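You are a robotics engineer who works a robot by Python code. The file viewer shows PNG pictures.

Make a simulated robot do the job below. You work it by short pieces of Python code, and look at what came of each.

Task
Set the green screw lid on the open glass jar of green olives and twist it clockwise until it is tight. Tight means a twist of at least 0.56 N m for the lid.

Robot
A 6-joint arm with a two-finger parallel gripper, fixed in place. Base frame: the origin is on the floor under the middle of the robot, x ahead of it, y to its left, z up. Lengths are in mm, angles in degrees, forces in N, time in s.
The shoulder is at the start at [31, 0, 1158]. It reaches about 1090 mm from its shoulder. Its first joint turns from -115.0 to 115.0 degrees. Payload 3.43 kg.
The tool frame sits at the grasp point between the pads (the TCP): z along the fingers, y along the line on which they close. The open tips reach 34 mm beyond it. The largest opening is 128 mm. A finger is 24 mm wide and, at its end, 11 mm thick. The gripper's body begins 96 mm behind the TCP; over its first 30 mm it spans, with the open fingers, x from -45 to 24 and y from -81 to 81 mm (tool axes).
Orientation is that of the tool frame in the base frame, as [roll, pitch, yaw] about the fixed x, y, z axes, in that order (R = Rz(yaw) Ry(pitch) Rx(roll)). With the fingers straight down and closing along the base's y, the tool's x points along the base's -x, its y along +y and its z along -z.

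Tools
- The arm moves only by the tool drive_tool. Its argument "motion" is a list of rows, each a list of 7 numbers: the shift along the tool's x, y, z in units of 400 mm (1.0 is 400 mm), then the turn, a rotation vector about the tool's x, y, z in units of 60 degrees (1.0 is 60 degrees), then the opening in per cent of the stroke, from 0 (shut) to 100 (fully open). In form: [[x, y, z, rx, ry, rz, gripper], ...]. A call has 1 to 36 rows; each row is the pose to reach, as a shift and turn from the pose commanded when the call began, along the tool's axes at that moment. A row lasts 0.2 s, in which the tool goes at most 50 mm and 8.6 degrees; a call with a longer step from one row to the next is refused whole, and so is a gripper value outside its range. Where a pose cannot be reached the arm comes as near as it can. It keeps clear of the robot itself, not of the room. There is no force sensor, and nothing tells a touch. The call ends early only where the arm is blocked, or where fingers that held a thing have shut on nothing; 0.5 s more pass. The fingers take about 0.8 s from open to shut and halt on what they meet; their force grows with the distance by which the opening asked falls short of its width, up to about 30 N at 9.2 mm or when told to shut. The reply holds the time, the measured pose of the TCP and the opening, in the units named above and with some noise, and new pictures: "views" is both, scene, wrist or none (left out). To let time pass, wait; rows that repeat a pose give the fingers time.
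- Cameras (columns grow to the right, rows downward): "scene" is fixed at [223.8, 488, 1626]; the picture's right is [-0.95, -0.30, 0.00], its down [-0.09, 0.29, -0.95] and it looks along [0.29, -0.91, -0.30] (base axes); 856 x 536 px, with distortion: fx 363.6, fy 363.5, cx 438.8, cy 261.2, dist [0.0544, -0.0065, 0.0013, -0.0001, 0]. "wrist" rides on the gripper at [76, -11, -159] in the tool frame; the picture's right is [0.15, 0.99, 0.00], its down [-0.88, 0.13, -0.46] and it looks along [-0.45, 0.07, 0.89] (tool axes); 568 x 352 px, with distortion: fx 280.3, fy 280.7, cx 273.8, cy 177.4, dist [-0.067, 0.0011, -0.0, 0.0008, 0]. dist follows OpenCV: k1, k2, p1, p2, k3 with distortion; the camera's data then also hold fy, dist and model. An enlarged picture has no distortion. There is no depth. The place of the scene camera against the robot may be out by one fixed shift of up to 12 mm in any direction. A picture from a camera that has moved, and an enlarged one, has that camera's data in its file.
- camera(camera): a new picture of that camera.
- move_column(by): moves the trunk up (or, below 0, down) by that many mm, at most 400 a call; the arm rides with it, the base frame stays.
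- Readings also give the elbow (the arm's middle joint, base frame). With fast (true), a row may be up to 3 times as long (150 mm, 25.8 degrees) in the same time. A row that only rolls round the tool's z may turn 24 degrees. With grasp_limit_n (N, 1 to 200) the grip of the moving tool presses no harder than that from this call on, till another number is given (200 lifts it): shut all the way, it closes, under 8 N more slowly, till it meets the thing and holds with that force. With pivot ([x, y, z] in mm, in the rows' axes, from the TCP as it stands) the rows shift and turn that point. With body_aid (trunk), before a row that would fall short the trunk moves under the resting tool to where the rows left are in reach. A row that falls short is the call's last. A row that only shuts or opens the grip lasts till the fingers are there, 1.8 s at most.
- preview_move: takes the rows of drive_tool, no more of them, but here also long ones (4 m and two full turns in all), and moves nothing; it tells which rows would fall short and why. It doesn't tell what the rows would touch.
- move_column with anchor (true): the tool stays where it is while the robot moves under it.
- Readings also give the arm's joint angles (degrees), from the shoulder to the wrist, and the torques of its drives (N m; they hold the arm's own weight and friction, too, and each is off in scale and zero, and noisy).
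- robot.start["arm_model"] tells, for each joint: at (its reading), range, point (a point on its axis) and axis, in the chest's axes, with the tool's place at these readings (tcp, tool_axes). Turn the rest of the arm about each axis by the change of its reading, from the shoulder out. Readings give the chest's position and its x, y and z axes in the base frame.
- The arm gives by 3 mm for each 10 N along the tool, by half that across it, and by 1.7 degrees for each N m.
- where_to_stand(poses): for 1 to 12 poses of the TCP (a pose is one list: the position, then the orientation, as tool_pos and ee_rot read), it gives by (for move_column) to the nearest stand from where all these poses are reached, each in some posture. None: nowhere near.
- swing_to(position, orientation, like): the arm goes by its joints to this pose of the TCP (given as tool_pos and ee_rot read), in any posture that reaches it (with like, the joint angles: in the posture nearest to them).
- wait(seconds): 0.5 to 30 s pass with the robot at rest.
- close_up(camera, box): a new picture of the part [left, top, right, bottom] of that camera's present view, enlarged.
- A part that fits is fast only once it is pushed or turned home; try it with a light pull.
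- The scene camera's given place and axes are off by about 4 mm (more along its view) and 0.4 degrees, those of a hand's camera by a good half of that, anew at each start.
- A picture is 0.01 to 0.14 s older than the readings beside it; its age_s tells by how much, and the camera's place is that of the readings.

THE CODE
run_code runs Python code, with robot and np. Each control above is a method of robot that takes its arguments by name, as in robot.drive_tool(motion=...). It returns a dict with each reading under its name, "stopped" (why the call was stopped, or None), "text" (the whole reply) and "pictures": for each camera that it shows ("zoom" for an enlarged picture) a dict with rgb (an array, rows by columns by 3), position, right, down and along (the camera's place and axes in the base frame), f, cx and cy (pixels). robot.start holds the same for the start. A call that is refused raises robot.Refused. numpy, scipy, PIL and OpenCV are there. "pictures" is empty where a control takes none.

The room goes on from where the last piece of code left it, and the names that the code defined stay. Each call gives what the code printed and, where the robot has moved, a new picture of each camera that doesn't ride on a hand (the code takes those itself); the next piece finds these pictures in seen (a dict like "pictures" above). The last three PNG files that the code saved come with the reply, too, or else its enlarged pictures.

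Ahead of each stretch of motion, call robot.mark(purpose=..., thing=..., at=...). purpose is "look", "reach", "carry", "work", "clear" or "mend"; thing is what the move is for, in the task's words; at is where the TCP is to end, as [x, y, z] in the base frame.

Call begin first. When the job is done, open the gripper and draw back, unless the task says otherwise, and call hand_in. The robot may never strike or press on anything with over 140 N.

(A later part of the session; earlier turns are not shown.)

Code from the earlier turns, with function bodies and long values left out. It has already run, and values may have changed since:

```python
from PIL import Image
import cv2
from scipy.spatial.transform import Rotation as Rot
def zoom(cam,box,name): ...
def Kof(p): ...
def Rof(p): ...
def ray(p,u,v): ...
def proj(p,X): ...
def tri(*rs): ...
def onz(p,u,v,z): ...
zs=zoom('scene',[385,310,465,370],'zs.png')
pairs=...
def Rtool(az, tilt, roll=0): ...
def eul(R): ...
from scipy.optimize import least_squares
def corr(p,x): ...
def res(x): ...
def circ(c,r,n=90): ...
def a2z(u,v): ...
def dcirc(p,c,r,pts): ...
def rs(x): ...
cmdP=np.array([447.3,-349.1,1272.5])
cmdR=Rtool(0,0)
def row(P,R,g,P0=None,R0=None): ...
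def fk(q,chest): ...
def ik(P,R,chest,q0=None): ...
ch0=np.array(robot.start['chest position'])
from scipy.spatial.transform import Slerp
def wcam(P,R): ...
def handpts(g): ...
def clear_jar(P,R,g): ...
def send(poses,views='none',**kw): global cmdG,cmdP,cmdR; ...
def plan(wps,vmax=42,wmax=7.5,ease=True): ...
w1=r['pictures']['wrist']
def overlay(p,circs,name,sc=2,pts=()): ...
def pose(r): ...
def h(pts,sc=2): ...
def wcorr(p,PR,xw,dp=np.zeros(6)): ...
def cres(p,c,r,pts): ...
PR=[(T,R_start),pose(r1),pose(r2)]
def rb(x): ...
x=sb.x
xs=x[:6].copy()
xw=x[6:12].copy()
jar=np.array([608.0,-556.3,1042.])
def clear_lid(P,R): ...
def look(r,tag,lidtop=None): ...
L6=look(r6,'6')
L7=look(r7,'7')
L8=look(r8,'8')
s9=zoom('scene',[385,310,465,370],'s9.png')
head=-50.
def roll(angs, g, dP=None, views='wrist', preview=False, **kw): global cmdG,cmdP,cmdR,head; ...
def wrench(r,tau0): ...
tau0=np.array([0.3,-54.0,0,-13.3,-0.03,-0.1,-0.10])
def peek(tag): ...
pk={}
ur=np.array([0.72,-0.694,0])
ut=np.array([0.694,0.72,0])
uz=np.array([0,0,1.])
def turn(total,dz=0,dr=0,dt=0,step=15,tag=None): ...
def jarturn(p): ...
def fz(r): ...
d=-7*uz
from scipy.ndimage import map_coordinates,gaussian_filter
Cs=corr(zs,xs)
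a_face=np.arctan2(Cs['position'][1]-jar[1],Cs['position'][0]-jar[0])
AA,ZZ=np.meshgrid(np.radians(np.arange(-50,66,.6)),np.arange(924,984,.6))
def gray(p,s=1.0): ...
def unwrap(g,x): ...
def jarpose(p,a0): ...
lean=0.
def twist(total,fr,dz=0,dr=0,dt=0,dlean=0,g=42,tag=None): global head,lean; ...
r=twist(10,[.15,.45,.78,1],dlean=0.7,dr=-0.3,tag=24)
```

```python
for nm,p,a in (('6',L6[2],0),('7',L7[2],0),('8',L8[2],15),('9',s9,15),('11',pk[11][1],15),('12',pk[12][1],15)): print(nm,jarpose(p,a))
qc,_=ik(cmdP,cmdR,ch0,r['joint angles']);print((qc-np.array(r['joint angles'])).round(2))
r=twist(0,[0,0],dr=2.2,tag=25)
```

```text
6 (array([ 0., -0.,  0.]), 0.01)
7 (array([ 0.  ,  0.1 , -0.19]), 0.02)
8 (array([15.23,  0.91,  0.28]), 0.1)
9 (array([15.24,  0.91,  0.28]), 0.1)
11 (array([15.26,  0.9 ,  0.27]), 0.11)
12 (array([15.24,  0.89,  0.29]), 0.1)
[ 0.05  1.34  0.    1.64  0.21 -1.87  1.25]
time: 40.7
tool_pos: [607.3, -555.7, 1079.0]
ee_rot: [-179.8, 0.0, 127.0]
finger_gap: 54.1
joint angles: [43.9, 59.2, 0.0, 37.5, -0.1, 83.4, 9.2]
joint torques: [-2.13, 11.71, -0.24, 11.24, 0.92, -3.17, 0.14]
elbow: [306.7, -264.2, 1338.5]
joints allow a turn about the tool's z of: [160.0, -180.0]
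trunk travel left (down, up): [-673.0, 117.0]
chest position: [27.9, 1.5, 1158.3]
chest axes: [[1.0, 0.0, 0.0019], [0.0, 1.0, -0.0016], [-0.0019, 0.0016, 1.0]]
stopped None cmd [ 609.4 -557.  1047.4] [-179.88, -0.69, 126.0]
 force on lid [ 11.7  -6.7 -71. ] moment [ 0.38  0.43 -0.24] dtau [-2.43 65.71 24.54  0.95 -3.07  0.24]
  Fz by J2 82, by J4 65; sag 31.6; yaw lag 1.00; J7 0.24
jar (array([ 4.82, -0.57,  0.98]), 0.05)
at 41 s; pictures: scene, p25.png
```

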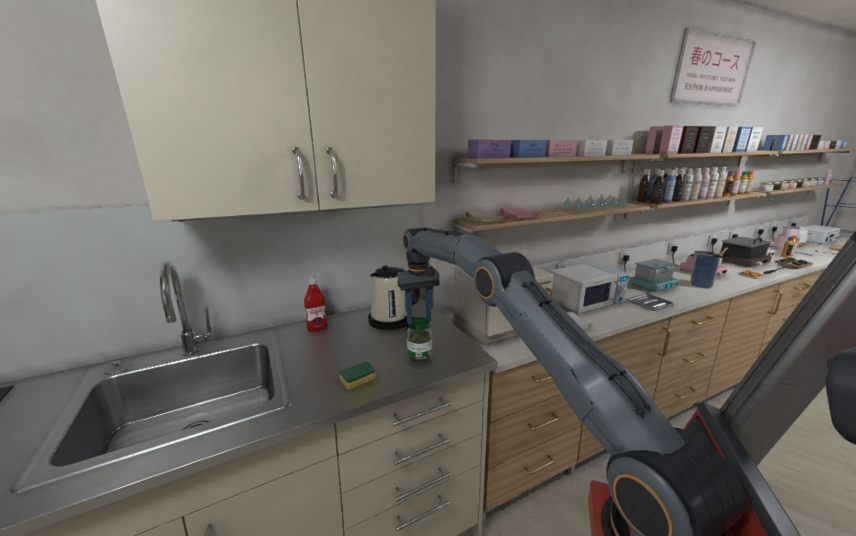

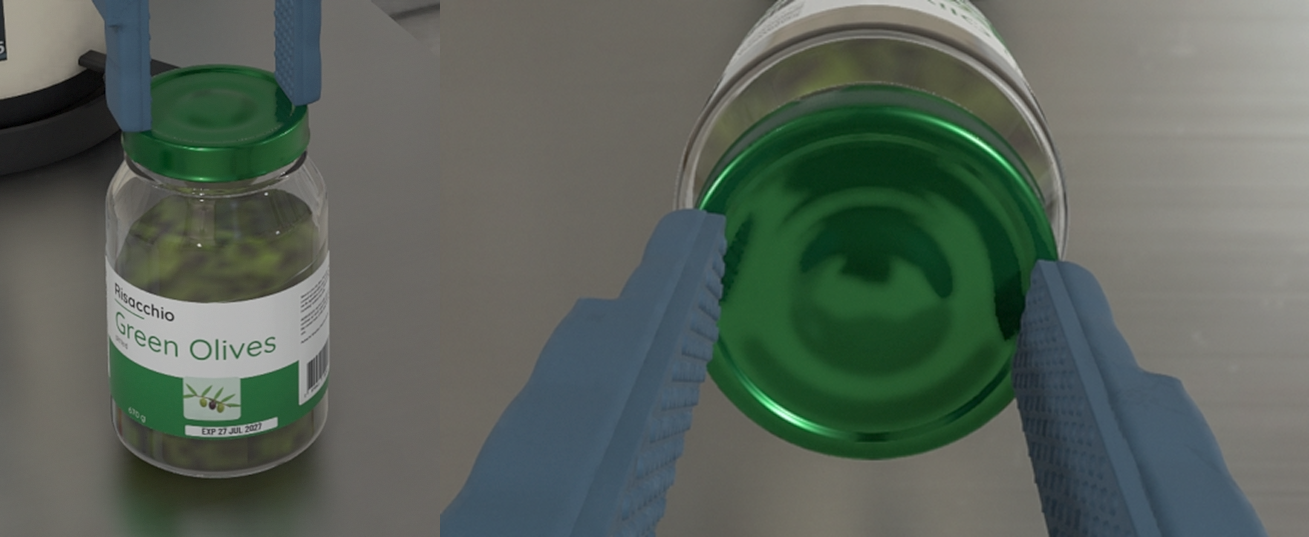

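```python
r=twist(0,[0,0],dr=2.0,tag=26)
```

```text
time: 41.2
tool_pos: [609.0, -555.1, 1079.8]
ee_rot: [-179.8, -0.2, 126.6]
finger_gap: 54.1
joint angles: [43.8, 59.7, 0.0, 36.6, -0.2, 84.1, 9.6]
joint torques: [-3.07, 8.57, -0.31, 8.92, 0.92, -4.32, 0.04]
elbow: [309.6, -264.1, 1333.8]
joints allow a turn about the tool's z of: [160.0, -180.0]
trunk travel left (down, up): [-673.0, 117.0]
chest position: [27.9, 1.6, 1158.3]
chest axes: [[1.0, 0.0001, 0.0019], [-0.0001, 1.0, -0.0016], [-0.0019, 0.0016, 1.0]]
stopped None cmd [ 610.8 -558.4 1047.4] [-179.88, -0.69, 126.0]
 force on lid [ 14.9  -8.6 -68. ] moment [ 0.2   0.56 -0.14] dtau [-3.37 62.57 22.22  0.95 -4.22  0.14]
  Fz by J2 78, by J4 62; sag 32.4; yaw lag 0.60; J7 0.14
jar (array([ 5.02, -0.2 ,  0.82]), 0.05)
at 41 s; pictures: scene, p26.png
```

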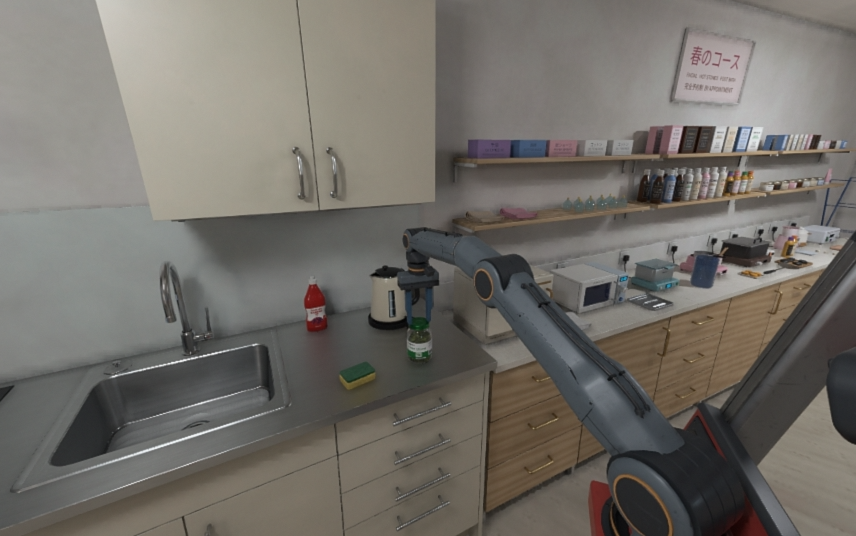

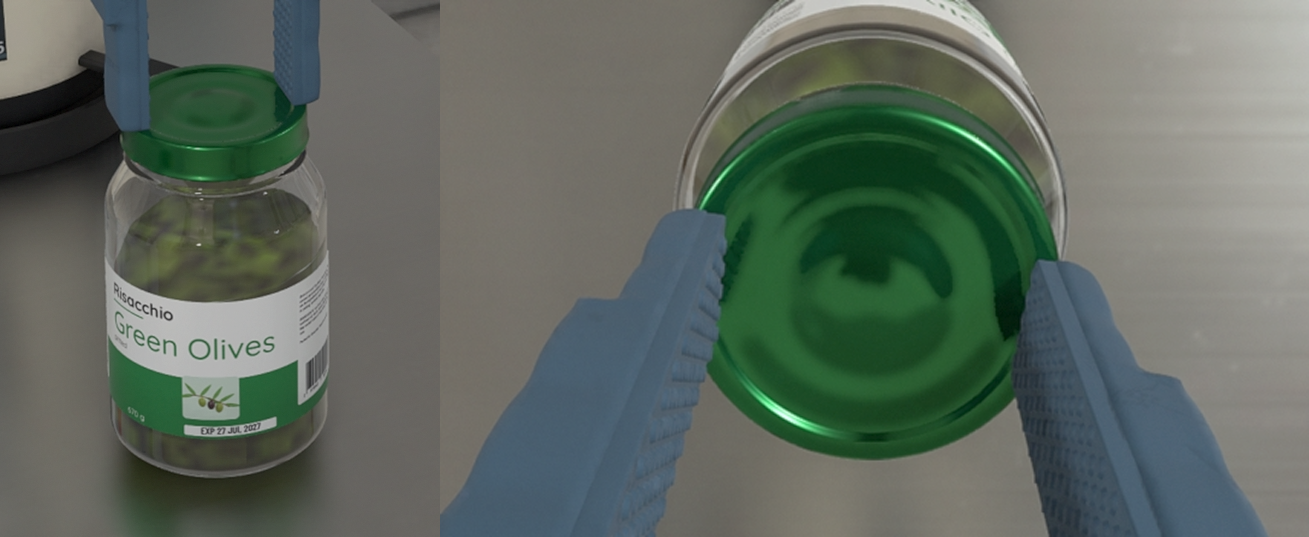

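```python
r=twist(0,[0,0],dr=-5.0,dt=-0.7,tag=27)
r=twist(0,[0,0],dz=7.5,dlean=0.25,dr=-0.2,tag=28)
```

```text
time: 41.9
tool_pos: [606.9, -555.3, 1080.1]
ee_rot: [-179.8, 0.4, 126.5]
finger_gap: 54.1
joint angles: [43.9, 58.4, 0.0, 39.1, -0.1, 82.3, 9.7]
joint torques: [-1.84, 10.54, -0.25, 13.68, 0.61, 0.46, 0.05]
elbow: [303.0, -264.1, 1343.3]
joints allow a turn about the tool's z of: [160.0, -180.0]
trunk travel left (down, up): [-673.0, 117.0]
chest position: [28.5, 1.2, 1158.3]
chest axes: [[1.0, 0.0, 0.0015], [0.0, 1.0, -0.0012], [-0.0015, 0.0012, 1.0]]
stopped None cmd [ 606.8 -555.4 1047.4] [-179.88, -0.69, 126.0]
 force on lid [  2.2   1.6 -68. ] moment [ 0.31  0.54 -0.15] dtau [-2.14 64.54 26.98  0.64  0.56  0.15]
  Fz by J2 81, by J4 62; sag 32.7; yaw lag 0.50; J7 0.15
jar (array([ 5.29, -0.4 ,  1.12]), 0.05)
time: 42.9
tool_pos: [609.6, -556.7, 1079.4]
ee_rot: [179.9, 0.1, 126.6]
finger_gap: 54.1
joint angles: [43.9, 58.7, 0.0, 38.1, 0.0, 83.1, 9.5]
joint torques: [0.95, -45.88, -0.19, -10.77, -0.15, -0.88, -0.02]
elbow: [305.3, -260.7, 1340.5]
joints allow a turn about the tool's z of: [160.0, -180.0]
trunk travel left (down, up): [-673.0, 117.0]
chest position: [31.5, -0.8, 1157.1]
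chest axes: [[1.0, 0.0002, 0.0002], [-0.0002, 1.0, -0.0001], [-0.0002, 0.0001, 1.0]]
stopped in row 2: the arm was blocked; the commanded pose is now the measured one
stopped stopped in row 2: the arm was blocked; the commanded pose is now the measured one cmd [ 606.7 -555.4 1039.9] [-179.83, -0.94, 126.0]
 force on lid [ 1.8 -2.6 -8.7] moment [ 0.1   0.03 -0.08] dtau [ 0.65  8.12  2.53 -0.12 -0.78  0.08]
  Fz by J2 10, by J4 8; sag 39.5; yaw lag 0.60; J7 0.08
jar (array([ 5.35, -0.46,  1.08]), 0.05)
at 43 s; pictures: scene, p27.png, p28.png
```

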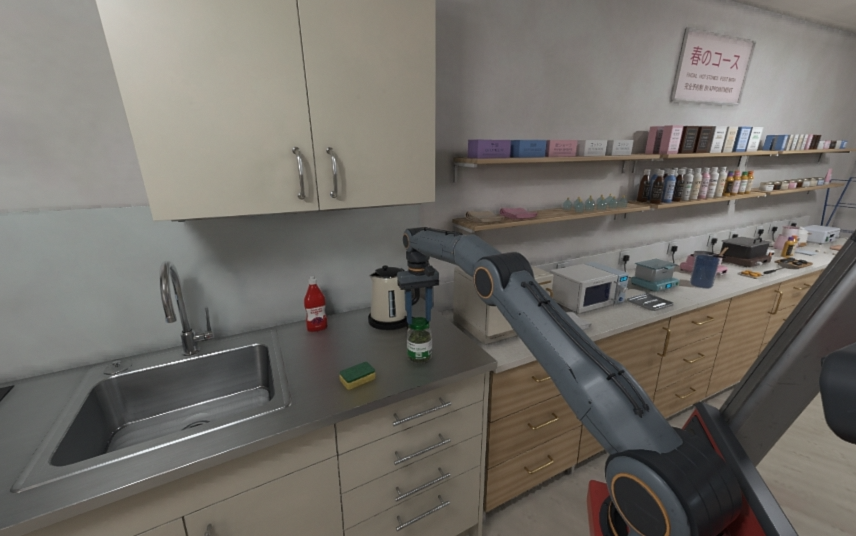

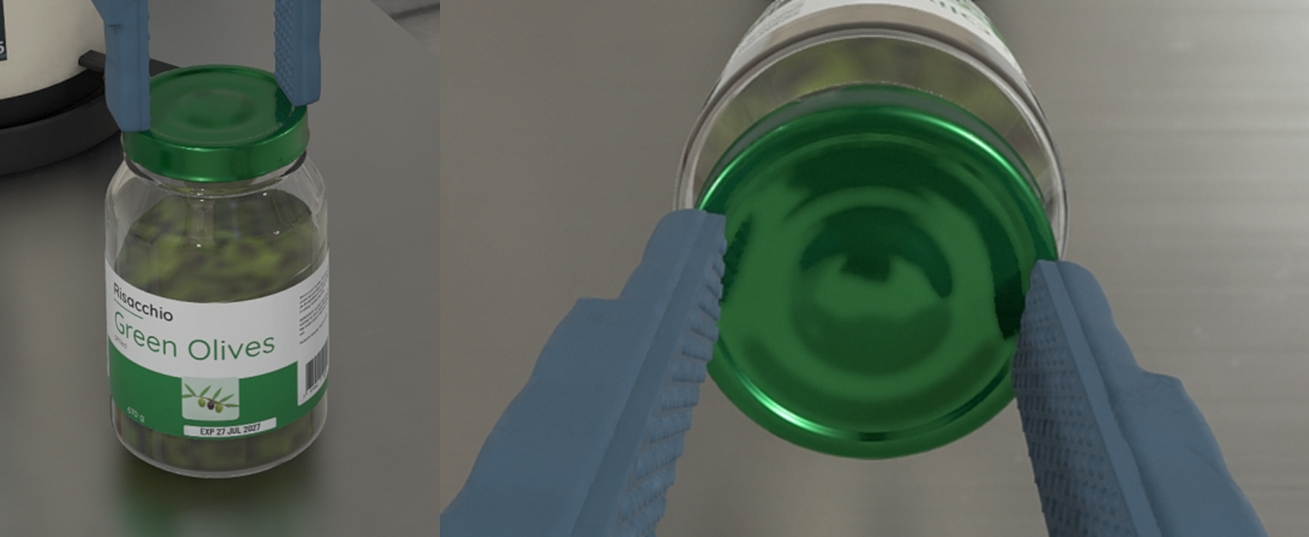

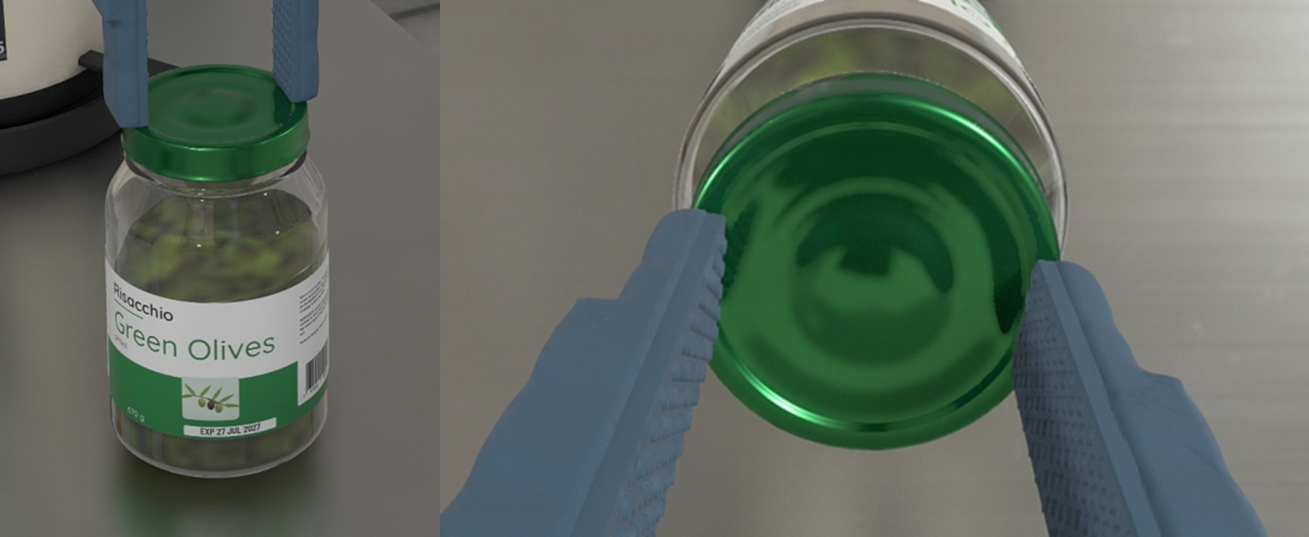

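```python
r=robot.wait(seconds=0.5);print(r['text'])
cmdP=np.array(r['tool_pos']);head=r['ee_rot'][2]-180;lean=0.;cmdR=Rtool(head,0)
robot.mark(purpose='reach',thing='green screw lid',at=[607.6,-555.2,1066.])
sh=-2.3*ur
r=roll([0]*5,[42,66,66,66,66],[5*uz,5*uz,sh+0*uz,sh-8*uz,sh-12*uz]);wrench(r,tau0)
pk[29]=peek('29');print(jarpose(pk[29][1],5))
sp0=zoom('scene',[325,350,395,395],'sp0.png')
W0=lambda p:wcorr(p,PR[0],xw,x[12:18])
for k,(a,b) in pairs.items():
    X,e=tri(ray(corr(a[0],xs),*a[1:]),ray(W0(b[0]),*b[1:]));print(k,X.round(1),round(e[0],1))
Image.fromarray(cv2.resize(w1['rgb'][100:175,370:470],None,fx=8,fy=8,interpolation=cv2.INTER_CUBIC)).save('w1s.png')
```

```text
time: 43.4
tool_pos: [609.6, -556.7, 1079.5]
ee_rot: [-180.0, 0.1, 126.6]
finger_gap: 54.1
joint angles: [43.9, 58.7, 0.0, 38.3, 0.0, 82.9, 9.6]
joint torques: [0.98, -46.45, -0.17, -11.0, -0.2, -0.54, -0.05]
elbow: [303.9, -262.3, 1341.2]
trunk travel left (down, up): [-673.0, 117.0]
chest position: [31.3, -0.7, 1157.4]
chest axes: [[1.0, 0.0001, 0.0002], [-0.0001, 1.0, -0.0001], [-0.0002, 0.0001, 1.0]]
t 45.3 pos [606.3, -555.8, 1067.3] rot [-180.0, 0.1, 126.6] gap 84.2 
 q [44.0, 58.2, 0.0, 41.1, 0.0, 80.6, 9.5] 
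 tau [0.67, -53.43, -0.27, -13.64, -0.12, 0.12, -0.16] stopped None cmd [ 607.9 -555.1 1067.5] -53.4 [180.0, 0.0, 126.6]
 force on lid [-0.7  0.   0.8] moment [0.09 0.02 0.06] dtau [ 0.37  0.57 -0.34 -0.09  0.22 -0.06]
(array([ 5.36, -0.46,  1.07]), 0.05)
corner [ 346.3 -611.2  910.1] 0.9
sp1 [ 697.2 -398.2  942.9] 0.6
sp2 [ 751.3 -328.1  938.3] 0.4
sp3 [ 747.6 -433.2  940.2] 0.2
sp1b [ 698.6 -398.3  911.5] 0.7
sp2b [ 750.4 -327.5  909.5] 0.3
lid [ 621.9 -720.5  926.6] 1.6
at 45 s; pictures: scene, p29.png, sp0.png, w1s.png
```

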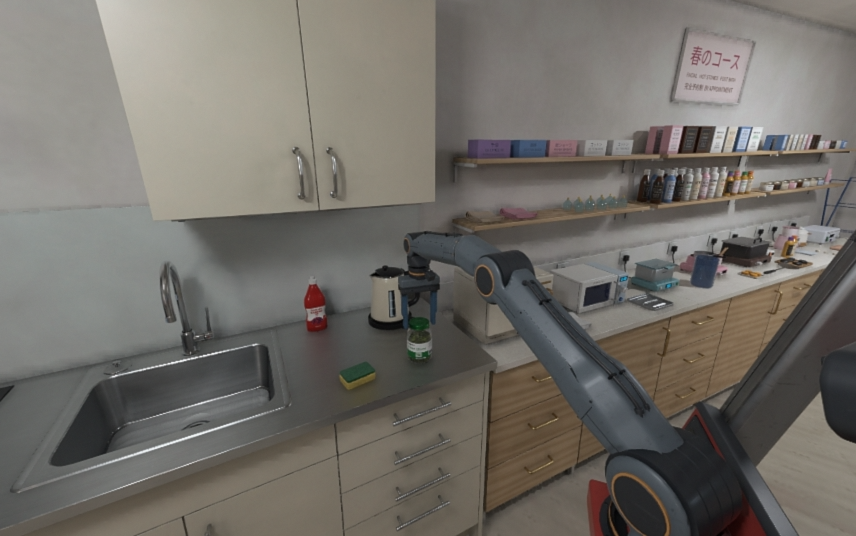

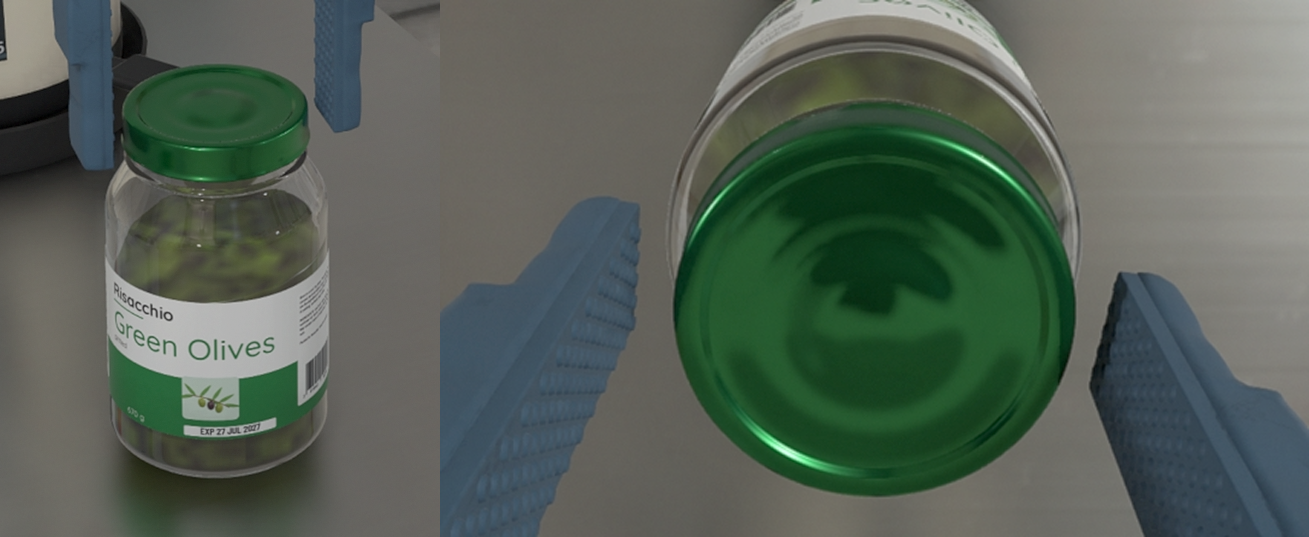

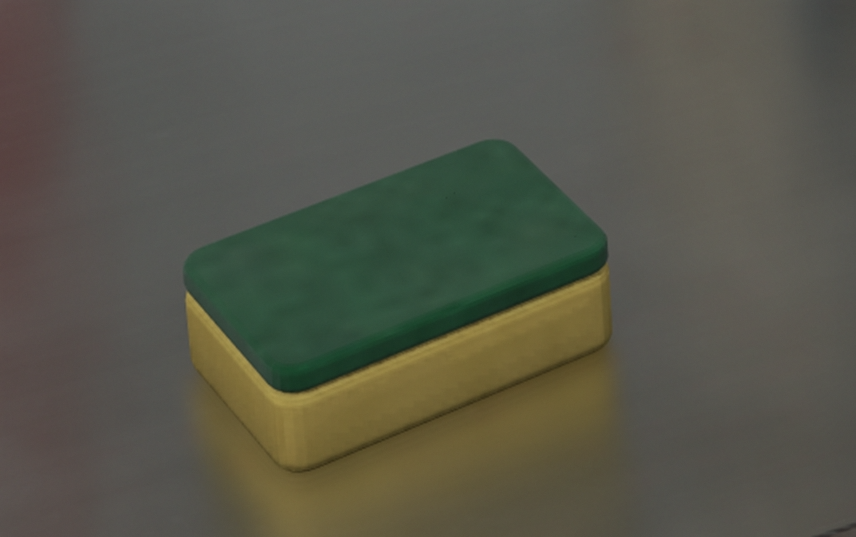

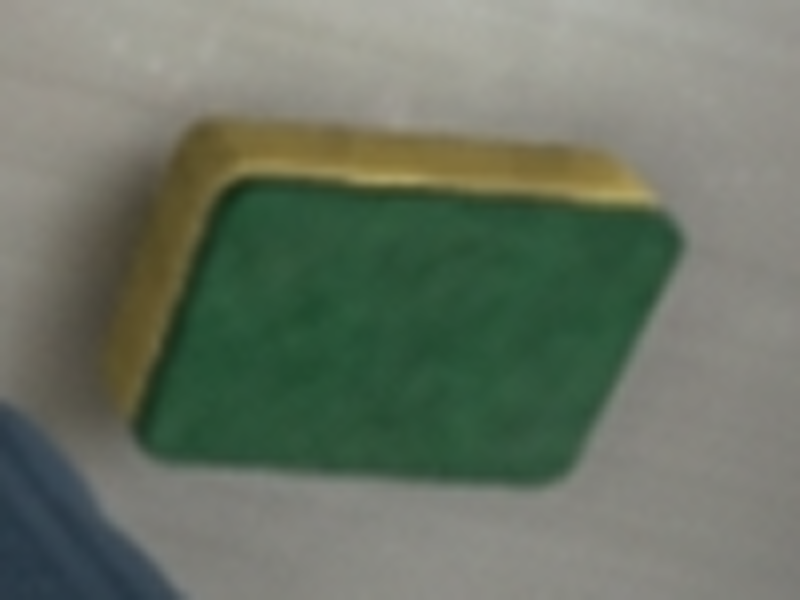

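```python
c1=wcorr(w1,PR[1],xw,x[18:24])
cs=np.array([onz(c1,370+(u+.5)/8-.5,100+(v+.5)/8-.5,940) for u,v in[(232,192),(695,222),(562,490),(132,460)]]);print(cs.round(1),cs.mean(0))
spc=(cs.mean(0)+np.array([749.5,-380.6,940]))/2;print(spc)
for z in (1097,1112,1120): print(z,robot.preview_move(motion=[row([spc[0],spc[1],z],Rtool(-28,0),0)])['text'],ik(np.array([spc[0],spc[1],z]),Rtool(-28,0),ch0)[0].round(1))
r=roll([0],0)
robot.mark(purpose='carry',thing='glass jar of green olives',at=[float(spc[0]),float(spc[1]),1097.])
r=roll([0,0,0],0,[3*uz,7*uz,12*uz]);wrench(r,tau0);fz(r)
pk[30]=peek('30')
```

```text
[[ 695.8 -402.   940. ]
 [ 747.8 -325.3  940. ]
 [ 800.1 -361.7  940. ]
 [ 746.3 -438.   940. ]] [ 747.4883448 -381.7595557  940.       ]
[ 748.4941724  -381.17977785  940.        ]
1097 every row is in reach [27.9 62.8  0.  28.   0.  89.2  0.1]
1112 every row is in reach [27.9 63.7  0.  24.3  0.  92.   0.1]
1120 every row is in reach [27.9 64.4  0.  21.7  0.  93.9  0.1]
t 46.4 pos [606.4, -555.8, 1067.3] rot [-180.0, 0.1, 126.6] gap 70.3 
 q [44.0, 58.2, 0.0, 40.9, 0.0, 80.7, 9.5] 
 tau [0.97, -53.27, -0.34, -13.37, -0.23, -0.05, -0.14] stopped None cmd [ 607.9 -555.1 1067.5] -53.4 [180.0, 0.0, 126.6]
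t 47.5 pos [607.1, -555.7, 1078.0] rot [-180.0, 0.1, 126.6] gap 70.3 
 q [44.0, 58.0, 0.0, 39.9, 0.0, 82.0, 9.5] 
 tau [-0.16, -60.82, -0.35, -16.98, -0.1, 0.04, -0.09] stopped None cmd [ 607.9 -555.1 1079.5] -53.4 [180.0, 0.0, 126.6]
 force on lid [-0.1  0.6  8.9] moment [-0.11  0.13 -0.01] dtau [-0.46 -6.82 -3.68 -0.07  0.14  0.01]
  Fz by J2 -9, by J4 -9; sag -1.5; yaw lag 0.00; J7 0.01
at 48 s; pictures: scene, p30.png
```

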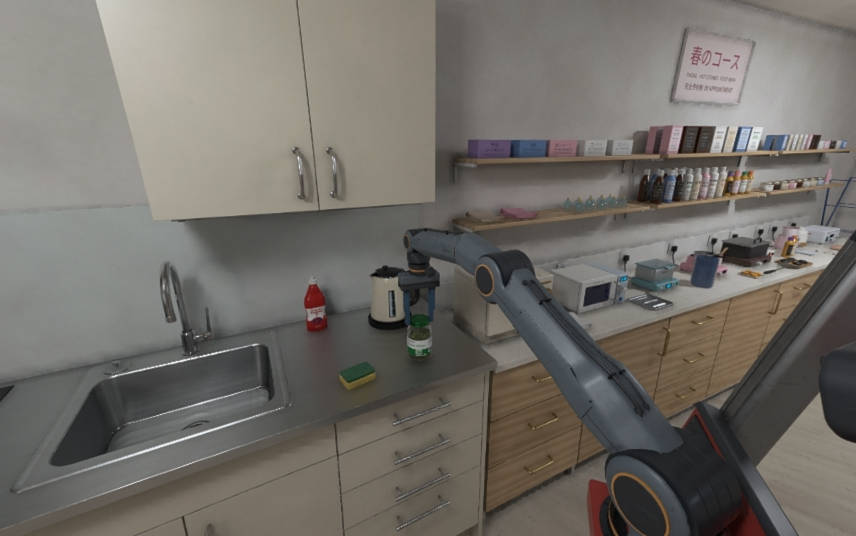

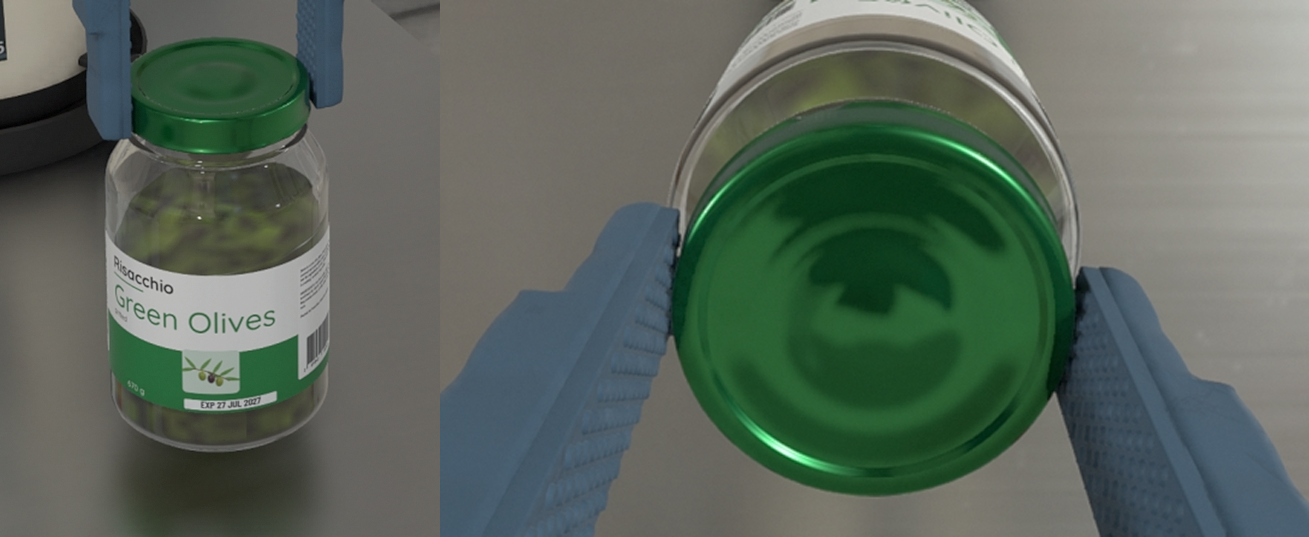

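```python
home=cmdP.copy();home[2]=1067.5;home_head=head
ps=plan([([630,-527,1108],Rtool(-47,0),0),([690,-453,1118],Rtool(-34,0),0),([spc[0],spc[1],1110],Rtool(-22,0),0)],vmax=30,wmax=6)
print([p[0].round(0).tolist() for p in ps]);print(robot.preview_move(motion=[row(*p) for p in ps])['text'])
r=send(ps,views='wrist');head=-22.;r31=r
def peek2(tag):
    a=zoom('wrist',[185,50,361,209],'tmp.png');b=zoom('scene',[310,322,400,396],'tmp.png')
    A=cv2.resize(a['rgb'],None,fx=537/a['rgb'].shape[0],fy=537/a['rgb'].shape[0],interpolation=cv2.INTER_CUBIC)
    im=np.hstack([b['rgb'][:537,180:680],A[:537,100:-100]]);im=np.clip(255*(im/255.)**0.8,0,255).astype(np.uint8)
    import os;os.remove('tmp.png');Image.fromarray(im).save('p'+str(tag)+'.png');pk[tag]=(a,b);return a,b
peek2(31)
```

```text
[[612.0, -549.0, 1087.0], [623.0, -536.0, 1103.0], [638.0, -517.0, 1111.0], [656.0, -495.0, 1115.0], [674.0, -472.0, 1117.0], [693.0, -450.0, 1118.0], [711.0, -428.0, 1117.0], [729.0, -405.0, 1115.0], [742.0, -389.0, 1112.0], [748.0, -381.0, 1110.0]]
every row is in reach
time: 49.0
tool_pos: [684.1, -459.9, 1115.5]
ee_rot: [-179.7, -0.1, 144.8]
finger_gap: 0.0
joint angles: [35.1, 57.8, 0.0, 35.1, -0.2, 87.1, 0.0]
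joint torques: [-0.33, -51.99, -0.17, -13.46, 0.01, 0.12, -0.08]
elbow: [339.6, -217.6, 1349.0]
joints allow a turn about the tool's z of: [170.0, -170.0]
trunk travel left (down, up): [-673.0, 117.0]
chest position: [31.4, -1.1, 1157.5]
chest axes: [[1.0, -0.0002, 0.0001], [0.0002, 1.0, 0.0003], [-0.0001, -0.0003, 1.0]]
stopped in row 6: the held thing left the tool; the commanded pose is now the measured one
stopped stopped in row 6: the held thing left the tool; the commanded pose is now the measured one cmd [ 748.5 -381.2 1110. ] [-180.0, 0.0, 158.0]
at 49 s; pictures: scene, p31.png
```

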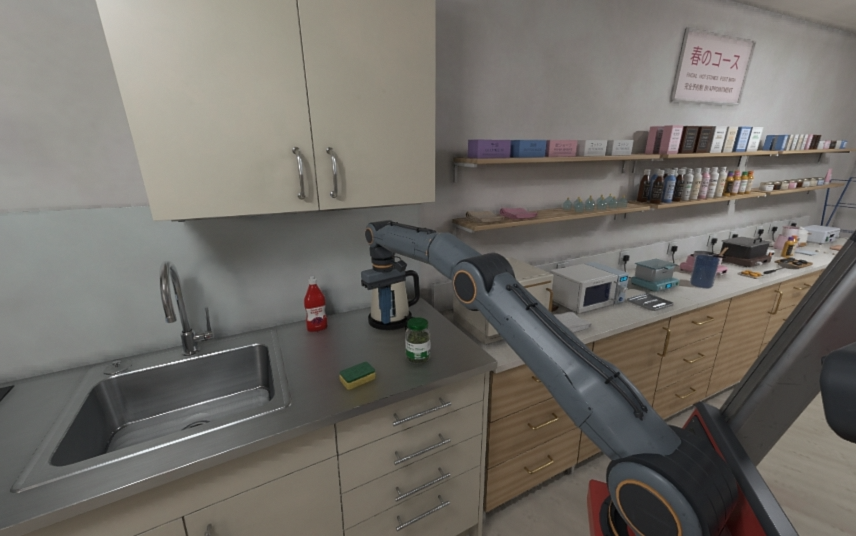

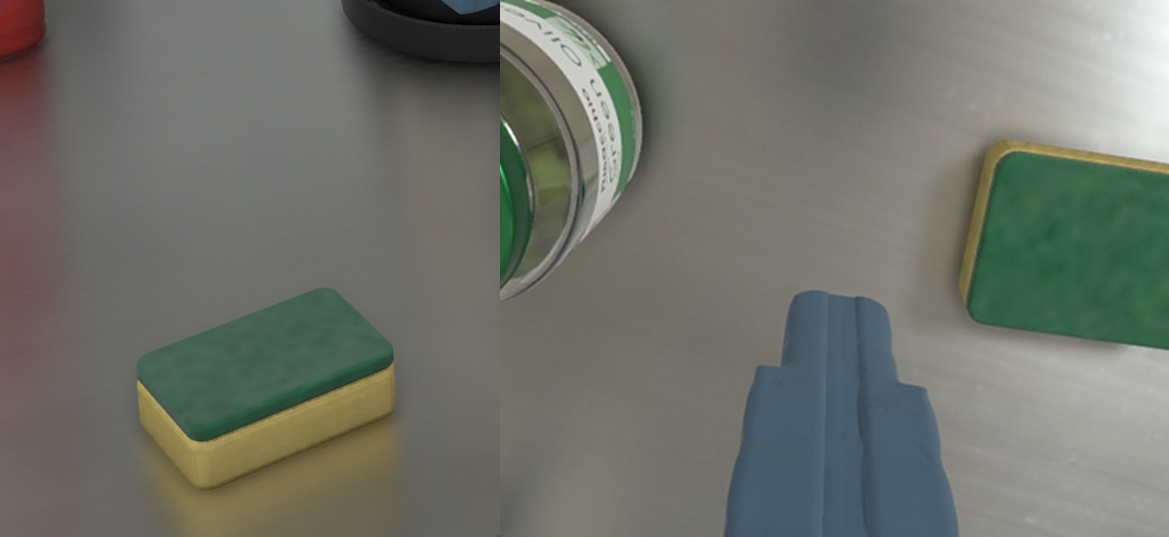

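```python
cmdP=np.array(r31['tool_pos']);cmdR=Rot.from_euler('xyz',r31['ee_rot'],degrees=True);head=r31['ee_rot'][2]-180;cmdG=0
s31=zoom('scene',[385,310,465,370],'s31.png')
ww=robot.camera(camera='wrist')['pictures']['wrist'];Image.fromarray(cv2.resize(ww['rgb'],None,fx=2,fy=2)).save('ww.png')
w31=zoom('wrist',[80,30,290,170],'w31.png')
def jarpose2(p,x0):
    x=np.array(x0,float)
    for s_ in (6,3,1):
        ref=unwrap(gray(zs,s_),[0,0,0]);g=gray(p,s_)
        s=least_squares(lambda x:unwrap(g,x-100)-ref,x+100,diff_step=5e-4);x=s.x-100
    return x.round(2),round(float(np.std(s.fun)),2)
print(jarpose2(s31,[3,5,3]))
```

```text
(array([3.35, 3.6 , 4.76]), 0.04)
at 49 s; pictures: s31.png, ww.png, w31.png
```

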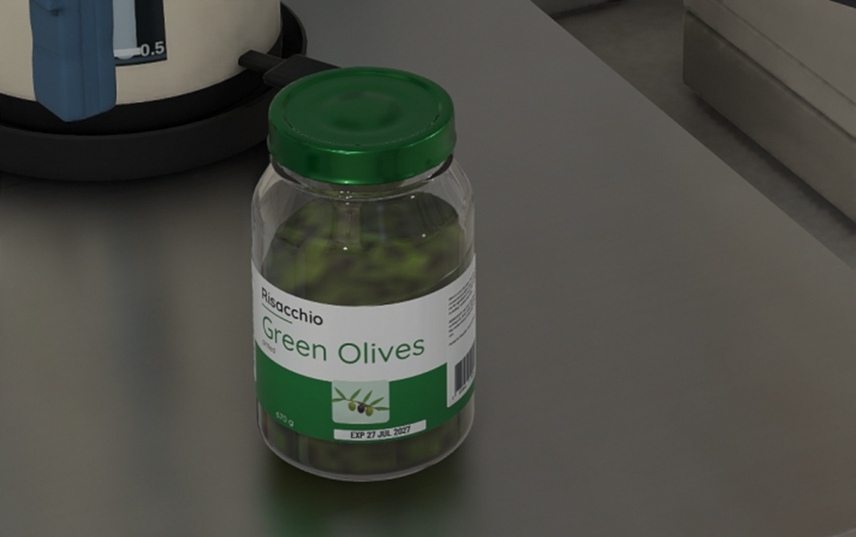

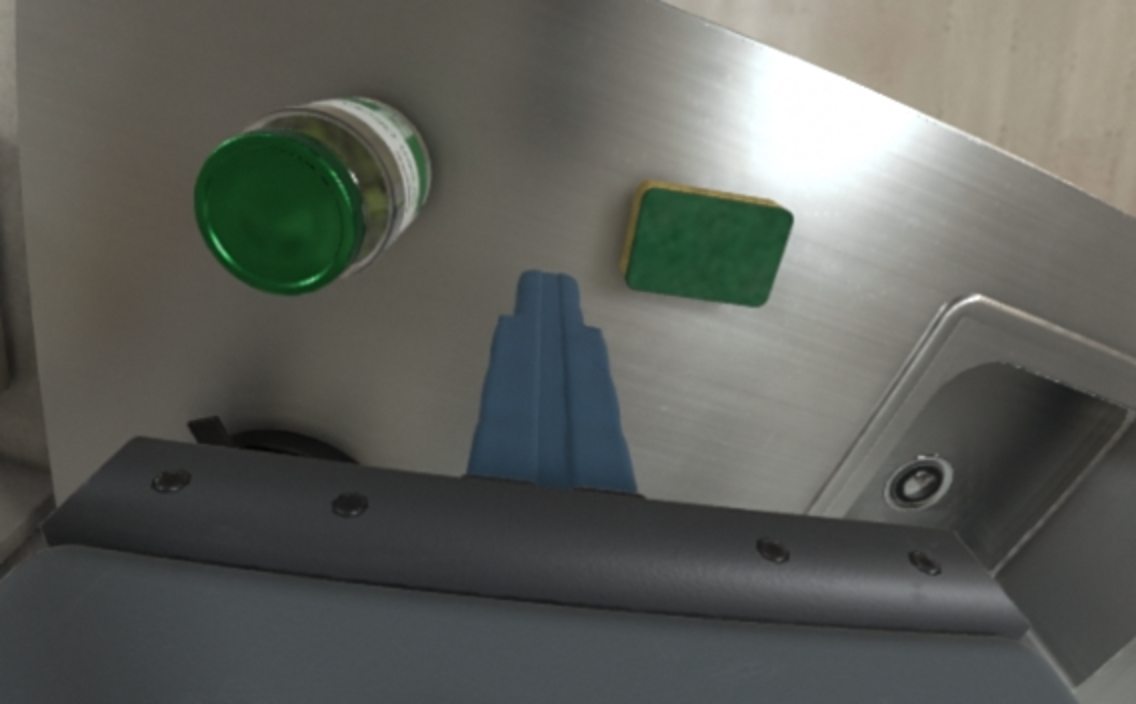

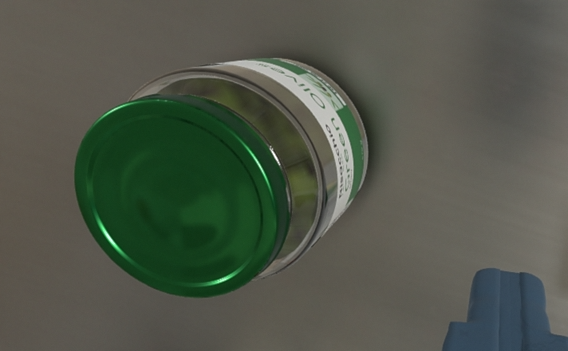

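```python
robot.mark(purpose='mend',thing='glass jar of green olives',at=[611.,-552.,980.])
ps=plan([([645,-509,1112],Rtool(-40,0),60),([615,-547,1100],Rtool(-44,0),83),([610.9,-551.9,1090],Rtool(-44,0),83)],vmax=26)
print([(p[0].round(0).tolist(),round(p[2])) for p in ps])
r=send(ps,views='wrist');head=-44.
pk[32]=peek('32')
```

```text
[([679.0, -467.0, 1115.0], 8), ([668.0, -481.0, 1115.0], 25), ([653.0, -499.0, 1113.0], 48), ([638.0, -518.0, 1111.0], 65), ([622.0, -538.0, 1105.0], 76), ([614.0, -549.0, 1098.0], 83), ([611.0, -552.0, 1090.0], 83)]
time: 51.1
tool_pos: [609.0, -552.1, 1090.4]
ee_rot: [180.0, -0.1, 136.3]
finger_gap: 105.9
joint angles: [43.6, 57.8, 0.0, 38.5, 0.1, 83.8, 0.1]
joint torques: [-0.39, -53.7, -0.15, -13.59, -0.15, -0.1, -0.09]
elbow: [303.1, -260.2, 1347.3]
joints allow a turn about the tool's z of: [170.0, -170.0]
trunk travel left (down, up): [-673.0, 117.0]
chest position: [31.5, -0.9, 1157.5]
chest axes: [[1.0, 0.0, 0.0], [0.0, 1.0, 0.0001], [0.0, -0.0001, 1.0]]
stopped None cmd [ 610.9 -551.9 1090. ] [-180.0, 0.0, 136.0]
at 51 s; pictures: scene, p32.png
```

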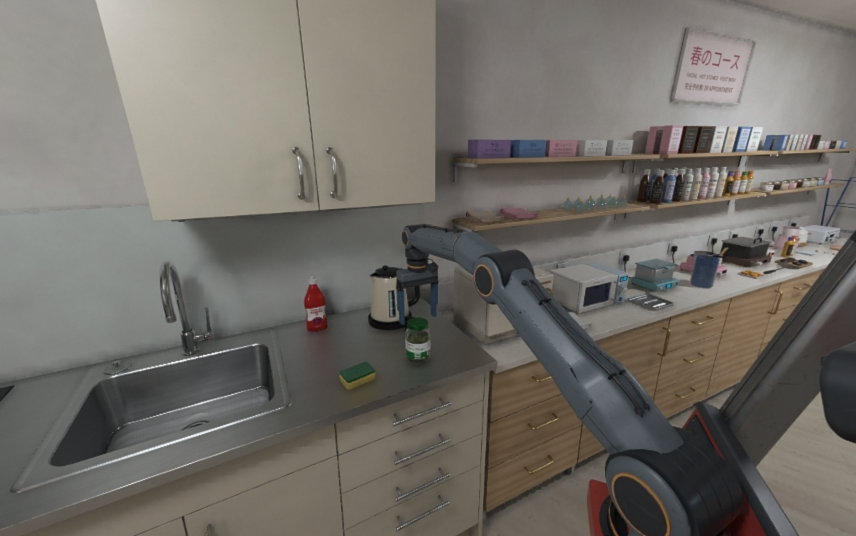

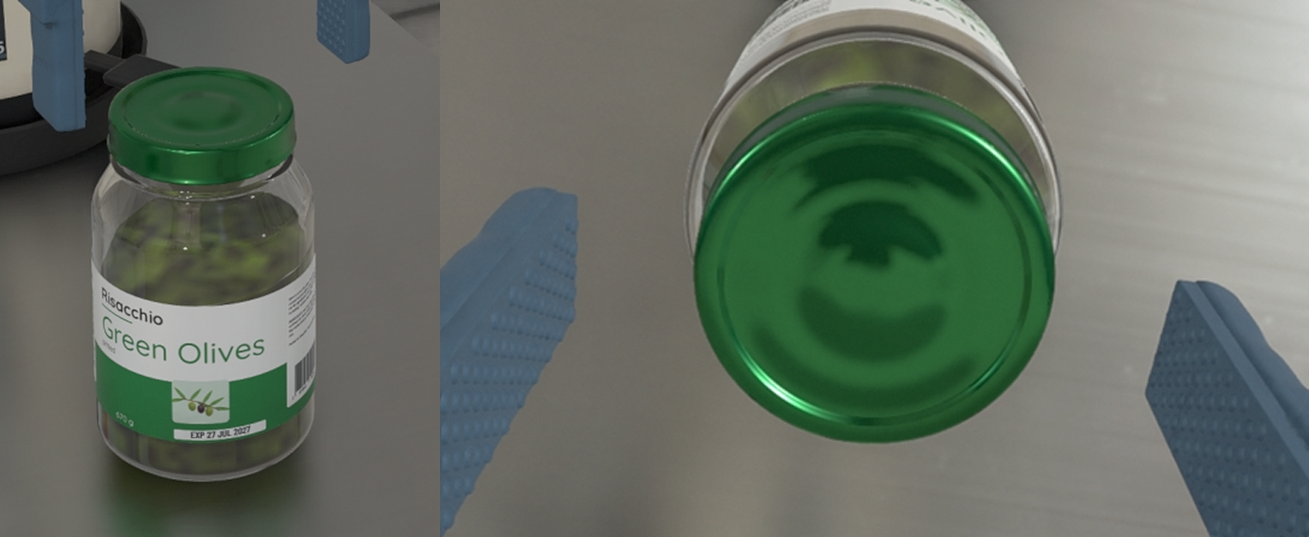

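```python
r=send(plan([(cmdP-0.8*ut-110*uz,cmdR,83)],vmax=30))
r=roll([0],0);wrench(r,tau0);r33=r
home=cmdP.copy()
pk[33]=peek('33')
ww=r['pictures']['wrist'];Image.fromarray(cv2.resize(ww['rgb'],None,fx=2,fy=2)).save('ww.png')
```

```text
time: 52.6
tool_pos: [608.5, -552.9, 981.7]
ee_rot: [180.0, -0.1, 136.3]
finger_gap: 105.9
joint angles: [43.7, 61.2, 0.0, 46.9, 0.1, 72.0, 0.0]
joint torques: [0.44, -54.97, -0.25, -13.18, -0.05, -0.09, -0.12]
elbow: [311.7, -269.0, 1323.2]
joints allow a turn about the tool's z of: [170.0, -170.0]
trunk travel left (down, up): [-673.0, 117.0]
chest position: [31.5, -1.0, 1157.5]
chest axes: [[1.0, 0.0, 0.0], [0.0, 1.0, 0.0001], [0.0, -0.0001, 1.0]]
stopped None cmd [ 610.3 -552.5  980. ] [-180.0, 0.0, 136.0]
t 53.9 pos [609.2, -553.4, 983.0] rot [-179.9, -0.1, 136.3] gap 81.7 
 q [43.7, 61.3, 0.0, 46.8, 0.0, 72.1, 0.1] 
 tau [0.99, -53.34, -0.18, -13.46, -0.16, 0.0, -0.14] stopped None cmd [ 610.3 -552.5  980. ] -44.0 [-180.0, 0.0, 136.0]
 force on lid [-0.6 -0.5  0.2] moment [ 0.11 -0.02  0.04] dtau [ 0.69  0.66 -0.16 -0.13  0.1  -0.04]
at 54 s; pictures: scene, p33.png, ww.png
```

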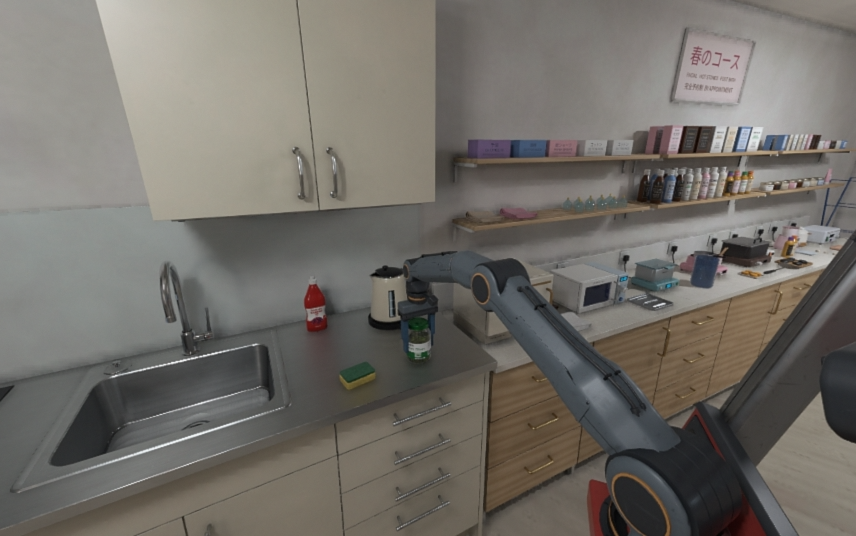

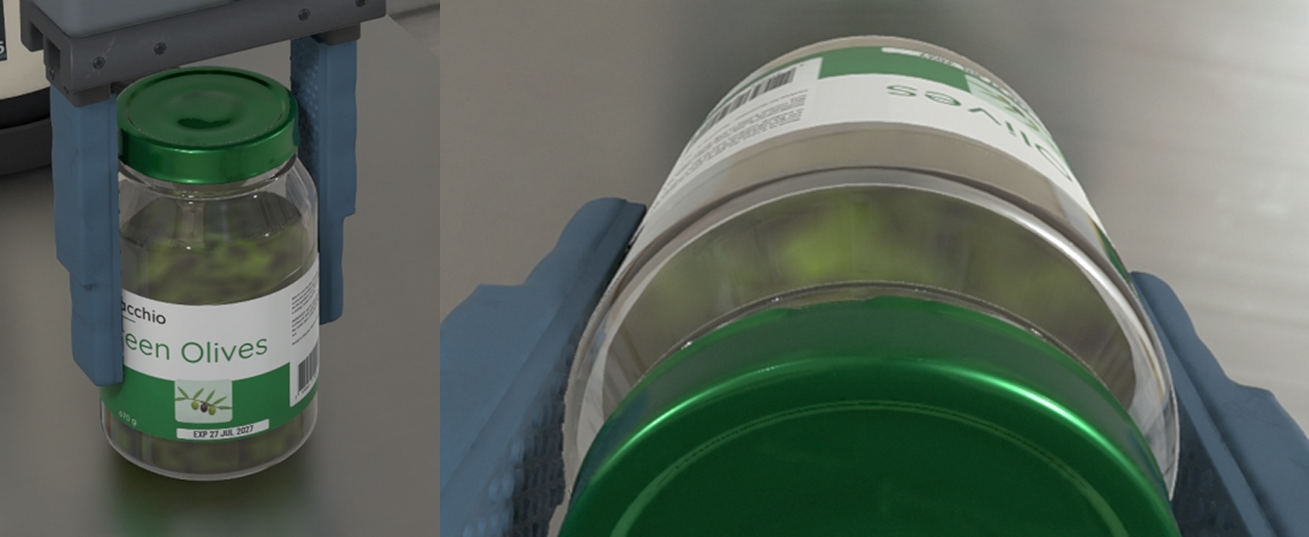

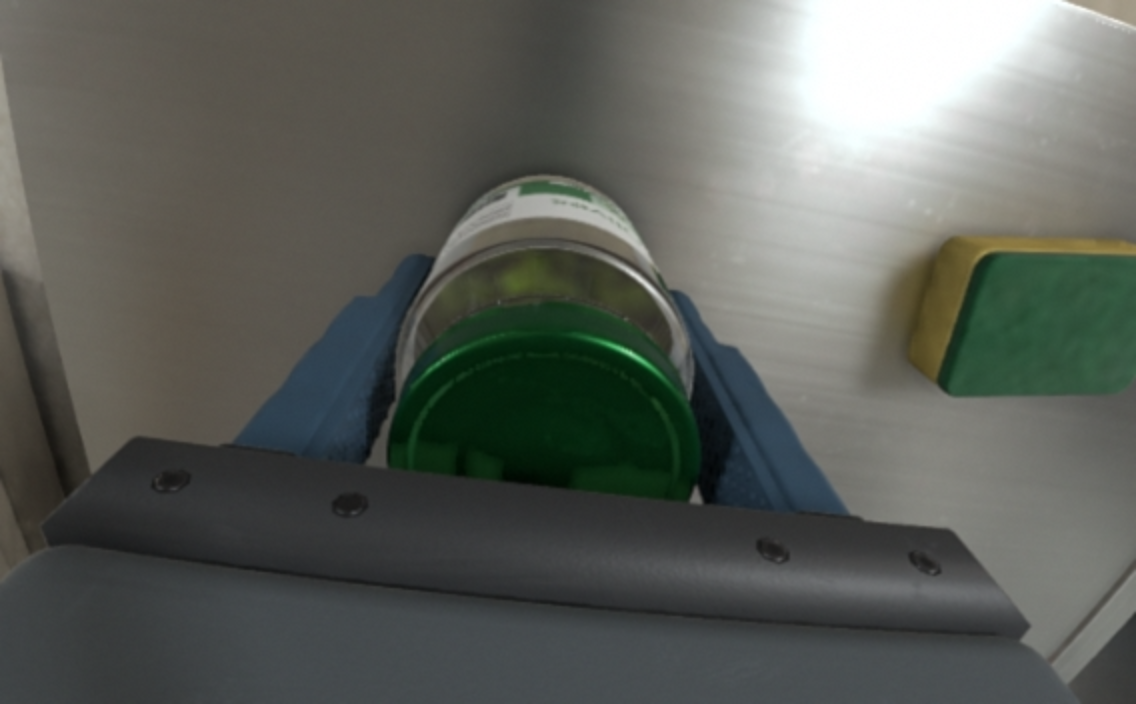

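```python
cmdP=cmdP+[-1.5,-0.5,1.5];head=-43.7;cmdR=Rtool(head,0);home=cmdP.copy();home_head=head
from scipy.interpolate import PchipInterpolator
def smooth(wps,n):
    W=[(cmdP,cmdR,cmdG)]+[(np.array(P,float),R,g) for P,R,g in wps]
    s=np.r_[0,np.cumsum([np.linalg.norm(b[0]-a[0]) for a,b in zip(W[:-1],W[1:])])]
    sp=PchipInterpolator(s,[w[0] for w in W]);sl=Slerp(s,Rot.concatenate([w[1] for w in W]))
    t=np.arange(1,n+1)/n;u=np.clip((.5-.5*np.cos(np.pi*t))*s[-1],0,s[-1])
    return [(sp(k),sl(k),float(np.interp(k,s,[w[2] for w in W]))) for k in u]
dv=np.r_[spc[:2]-home[:2],0];D=np.linalg.norm(dv);dv/=D;print(D)
robot.mark(purpose='carry',thing='glass jar of green olives',at=[float(spc[0]),float(spc[1]),1012.])
ps=smooth([(home+8*uz+1*dv,cmdR,0),(home+14*uz+25*dv,Rtool(-41.5,0),0),(home+19*uz+65*dv,Rtool(-38,0),0)],9)
r=send(ps,views='wrist');wrench(r,tau0)
a=zoom('wrist',[185,80,361,209],'tmp.png')
Image.fromarray(cv2.resize(np.dstack([pk[33][0]['rgb'][...,1],a['rgb'][...,1],a['rgb'][...,1]]),None,fx=2,fy=2)).save('d.png')
```

```text
221.39532325119657
time: 56.2
tool_pos: [650.5, -503.0, 997.6]
ee_rot: [179.7, 0.1, 141.7]
finger_gap: 81.7
joint angles: [39.1, 60.0, 0.0, 47.0, 0.4, 73.0, -1.0]
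joint torques: [0.93, -64.34, -0.23, -17.4, 0.03, -0.07, -0.13]
elbow: [329.9, -241.6, 1332.8]
joints allow a turn about the tool's z of: [170.0, -170.0]
trunk travel left (down, up): [-673.0, 117.0]
chest position: [31.8, -1.1, 1157.5]
chest axes: [[1.0, 0.0, -0.0003], [0.0, 1.0, 0.0003], [0.0003, -0.0003, 1.0]]
stopped None cmd [ 649.8 -502.5 1000.5] [-180.0, 0.0, 142.0]
 force on lid [-0.8 -0.1 11. ] moment [ 0.08 -0.23  0.03] dtau [  0.63 -10.34  -4.1    0.06   0.03  -0.03]
at 56 s; pictures: scene, tmp.png, d.png
```

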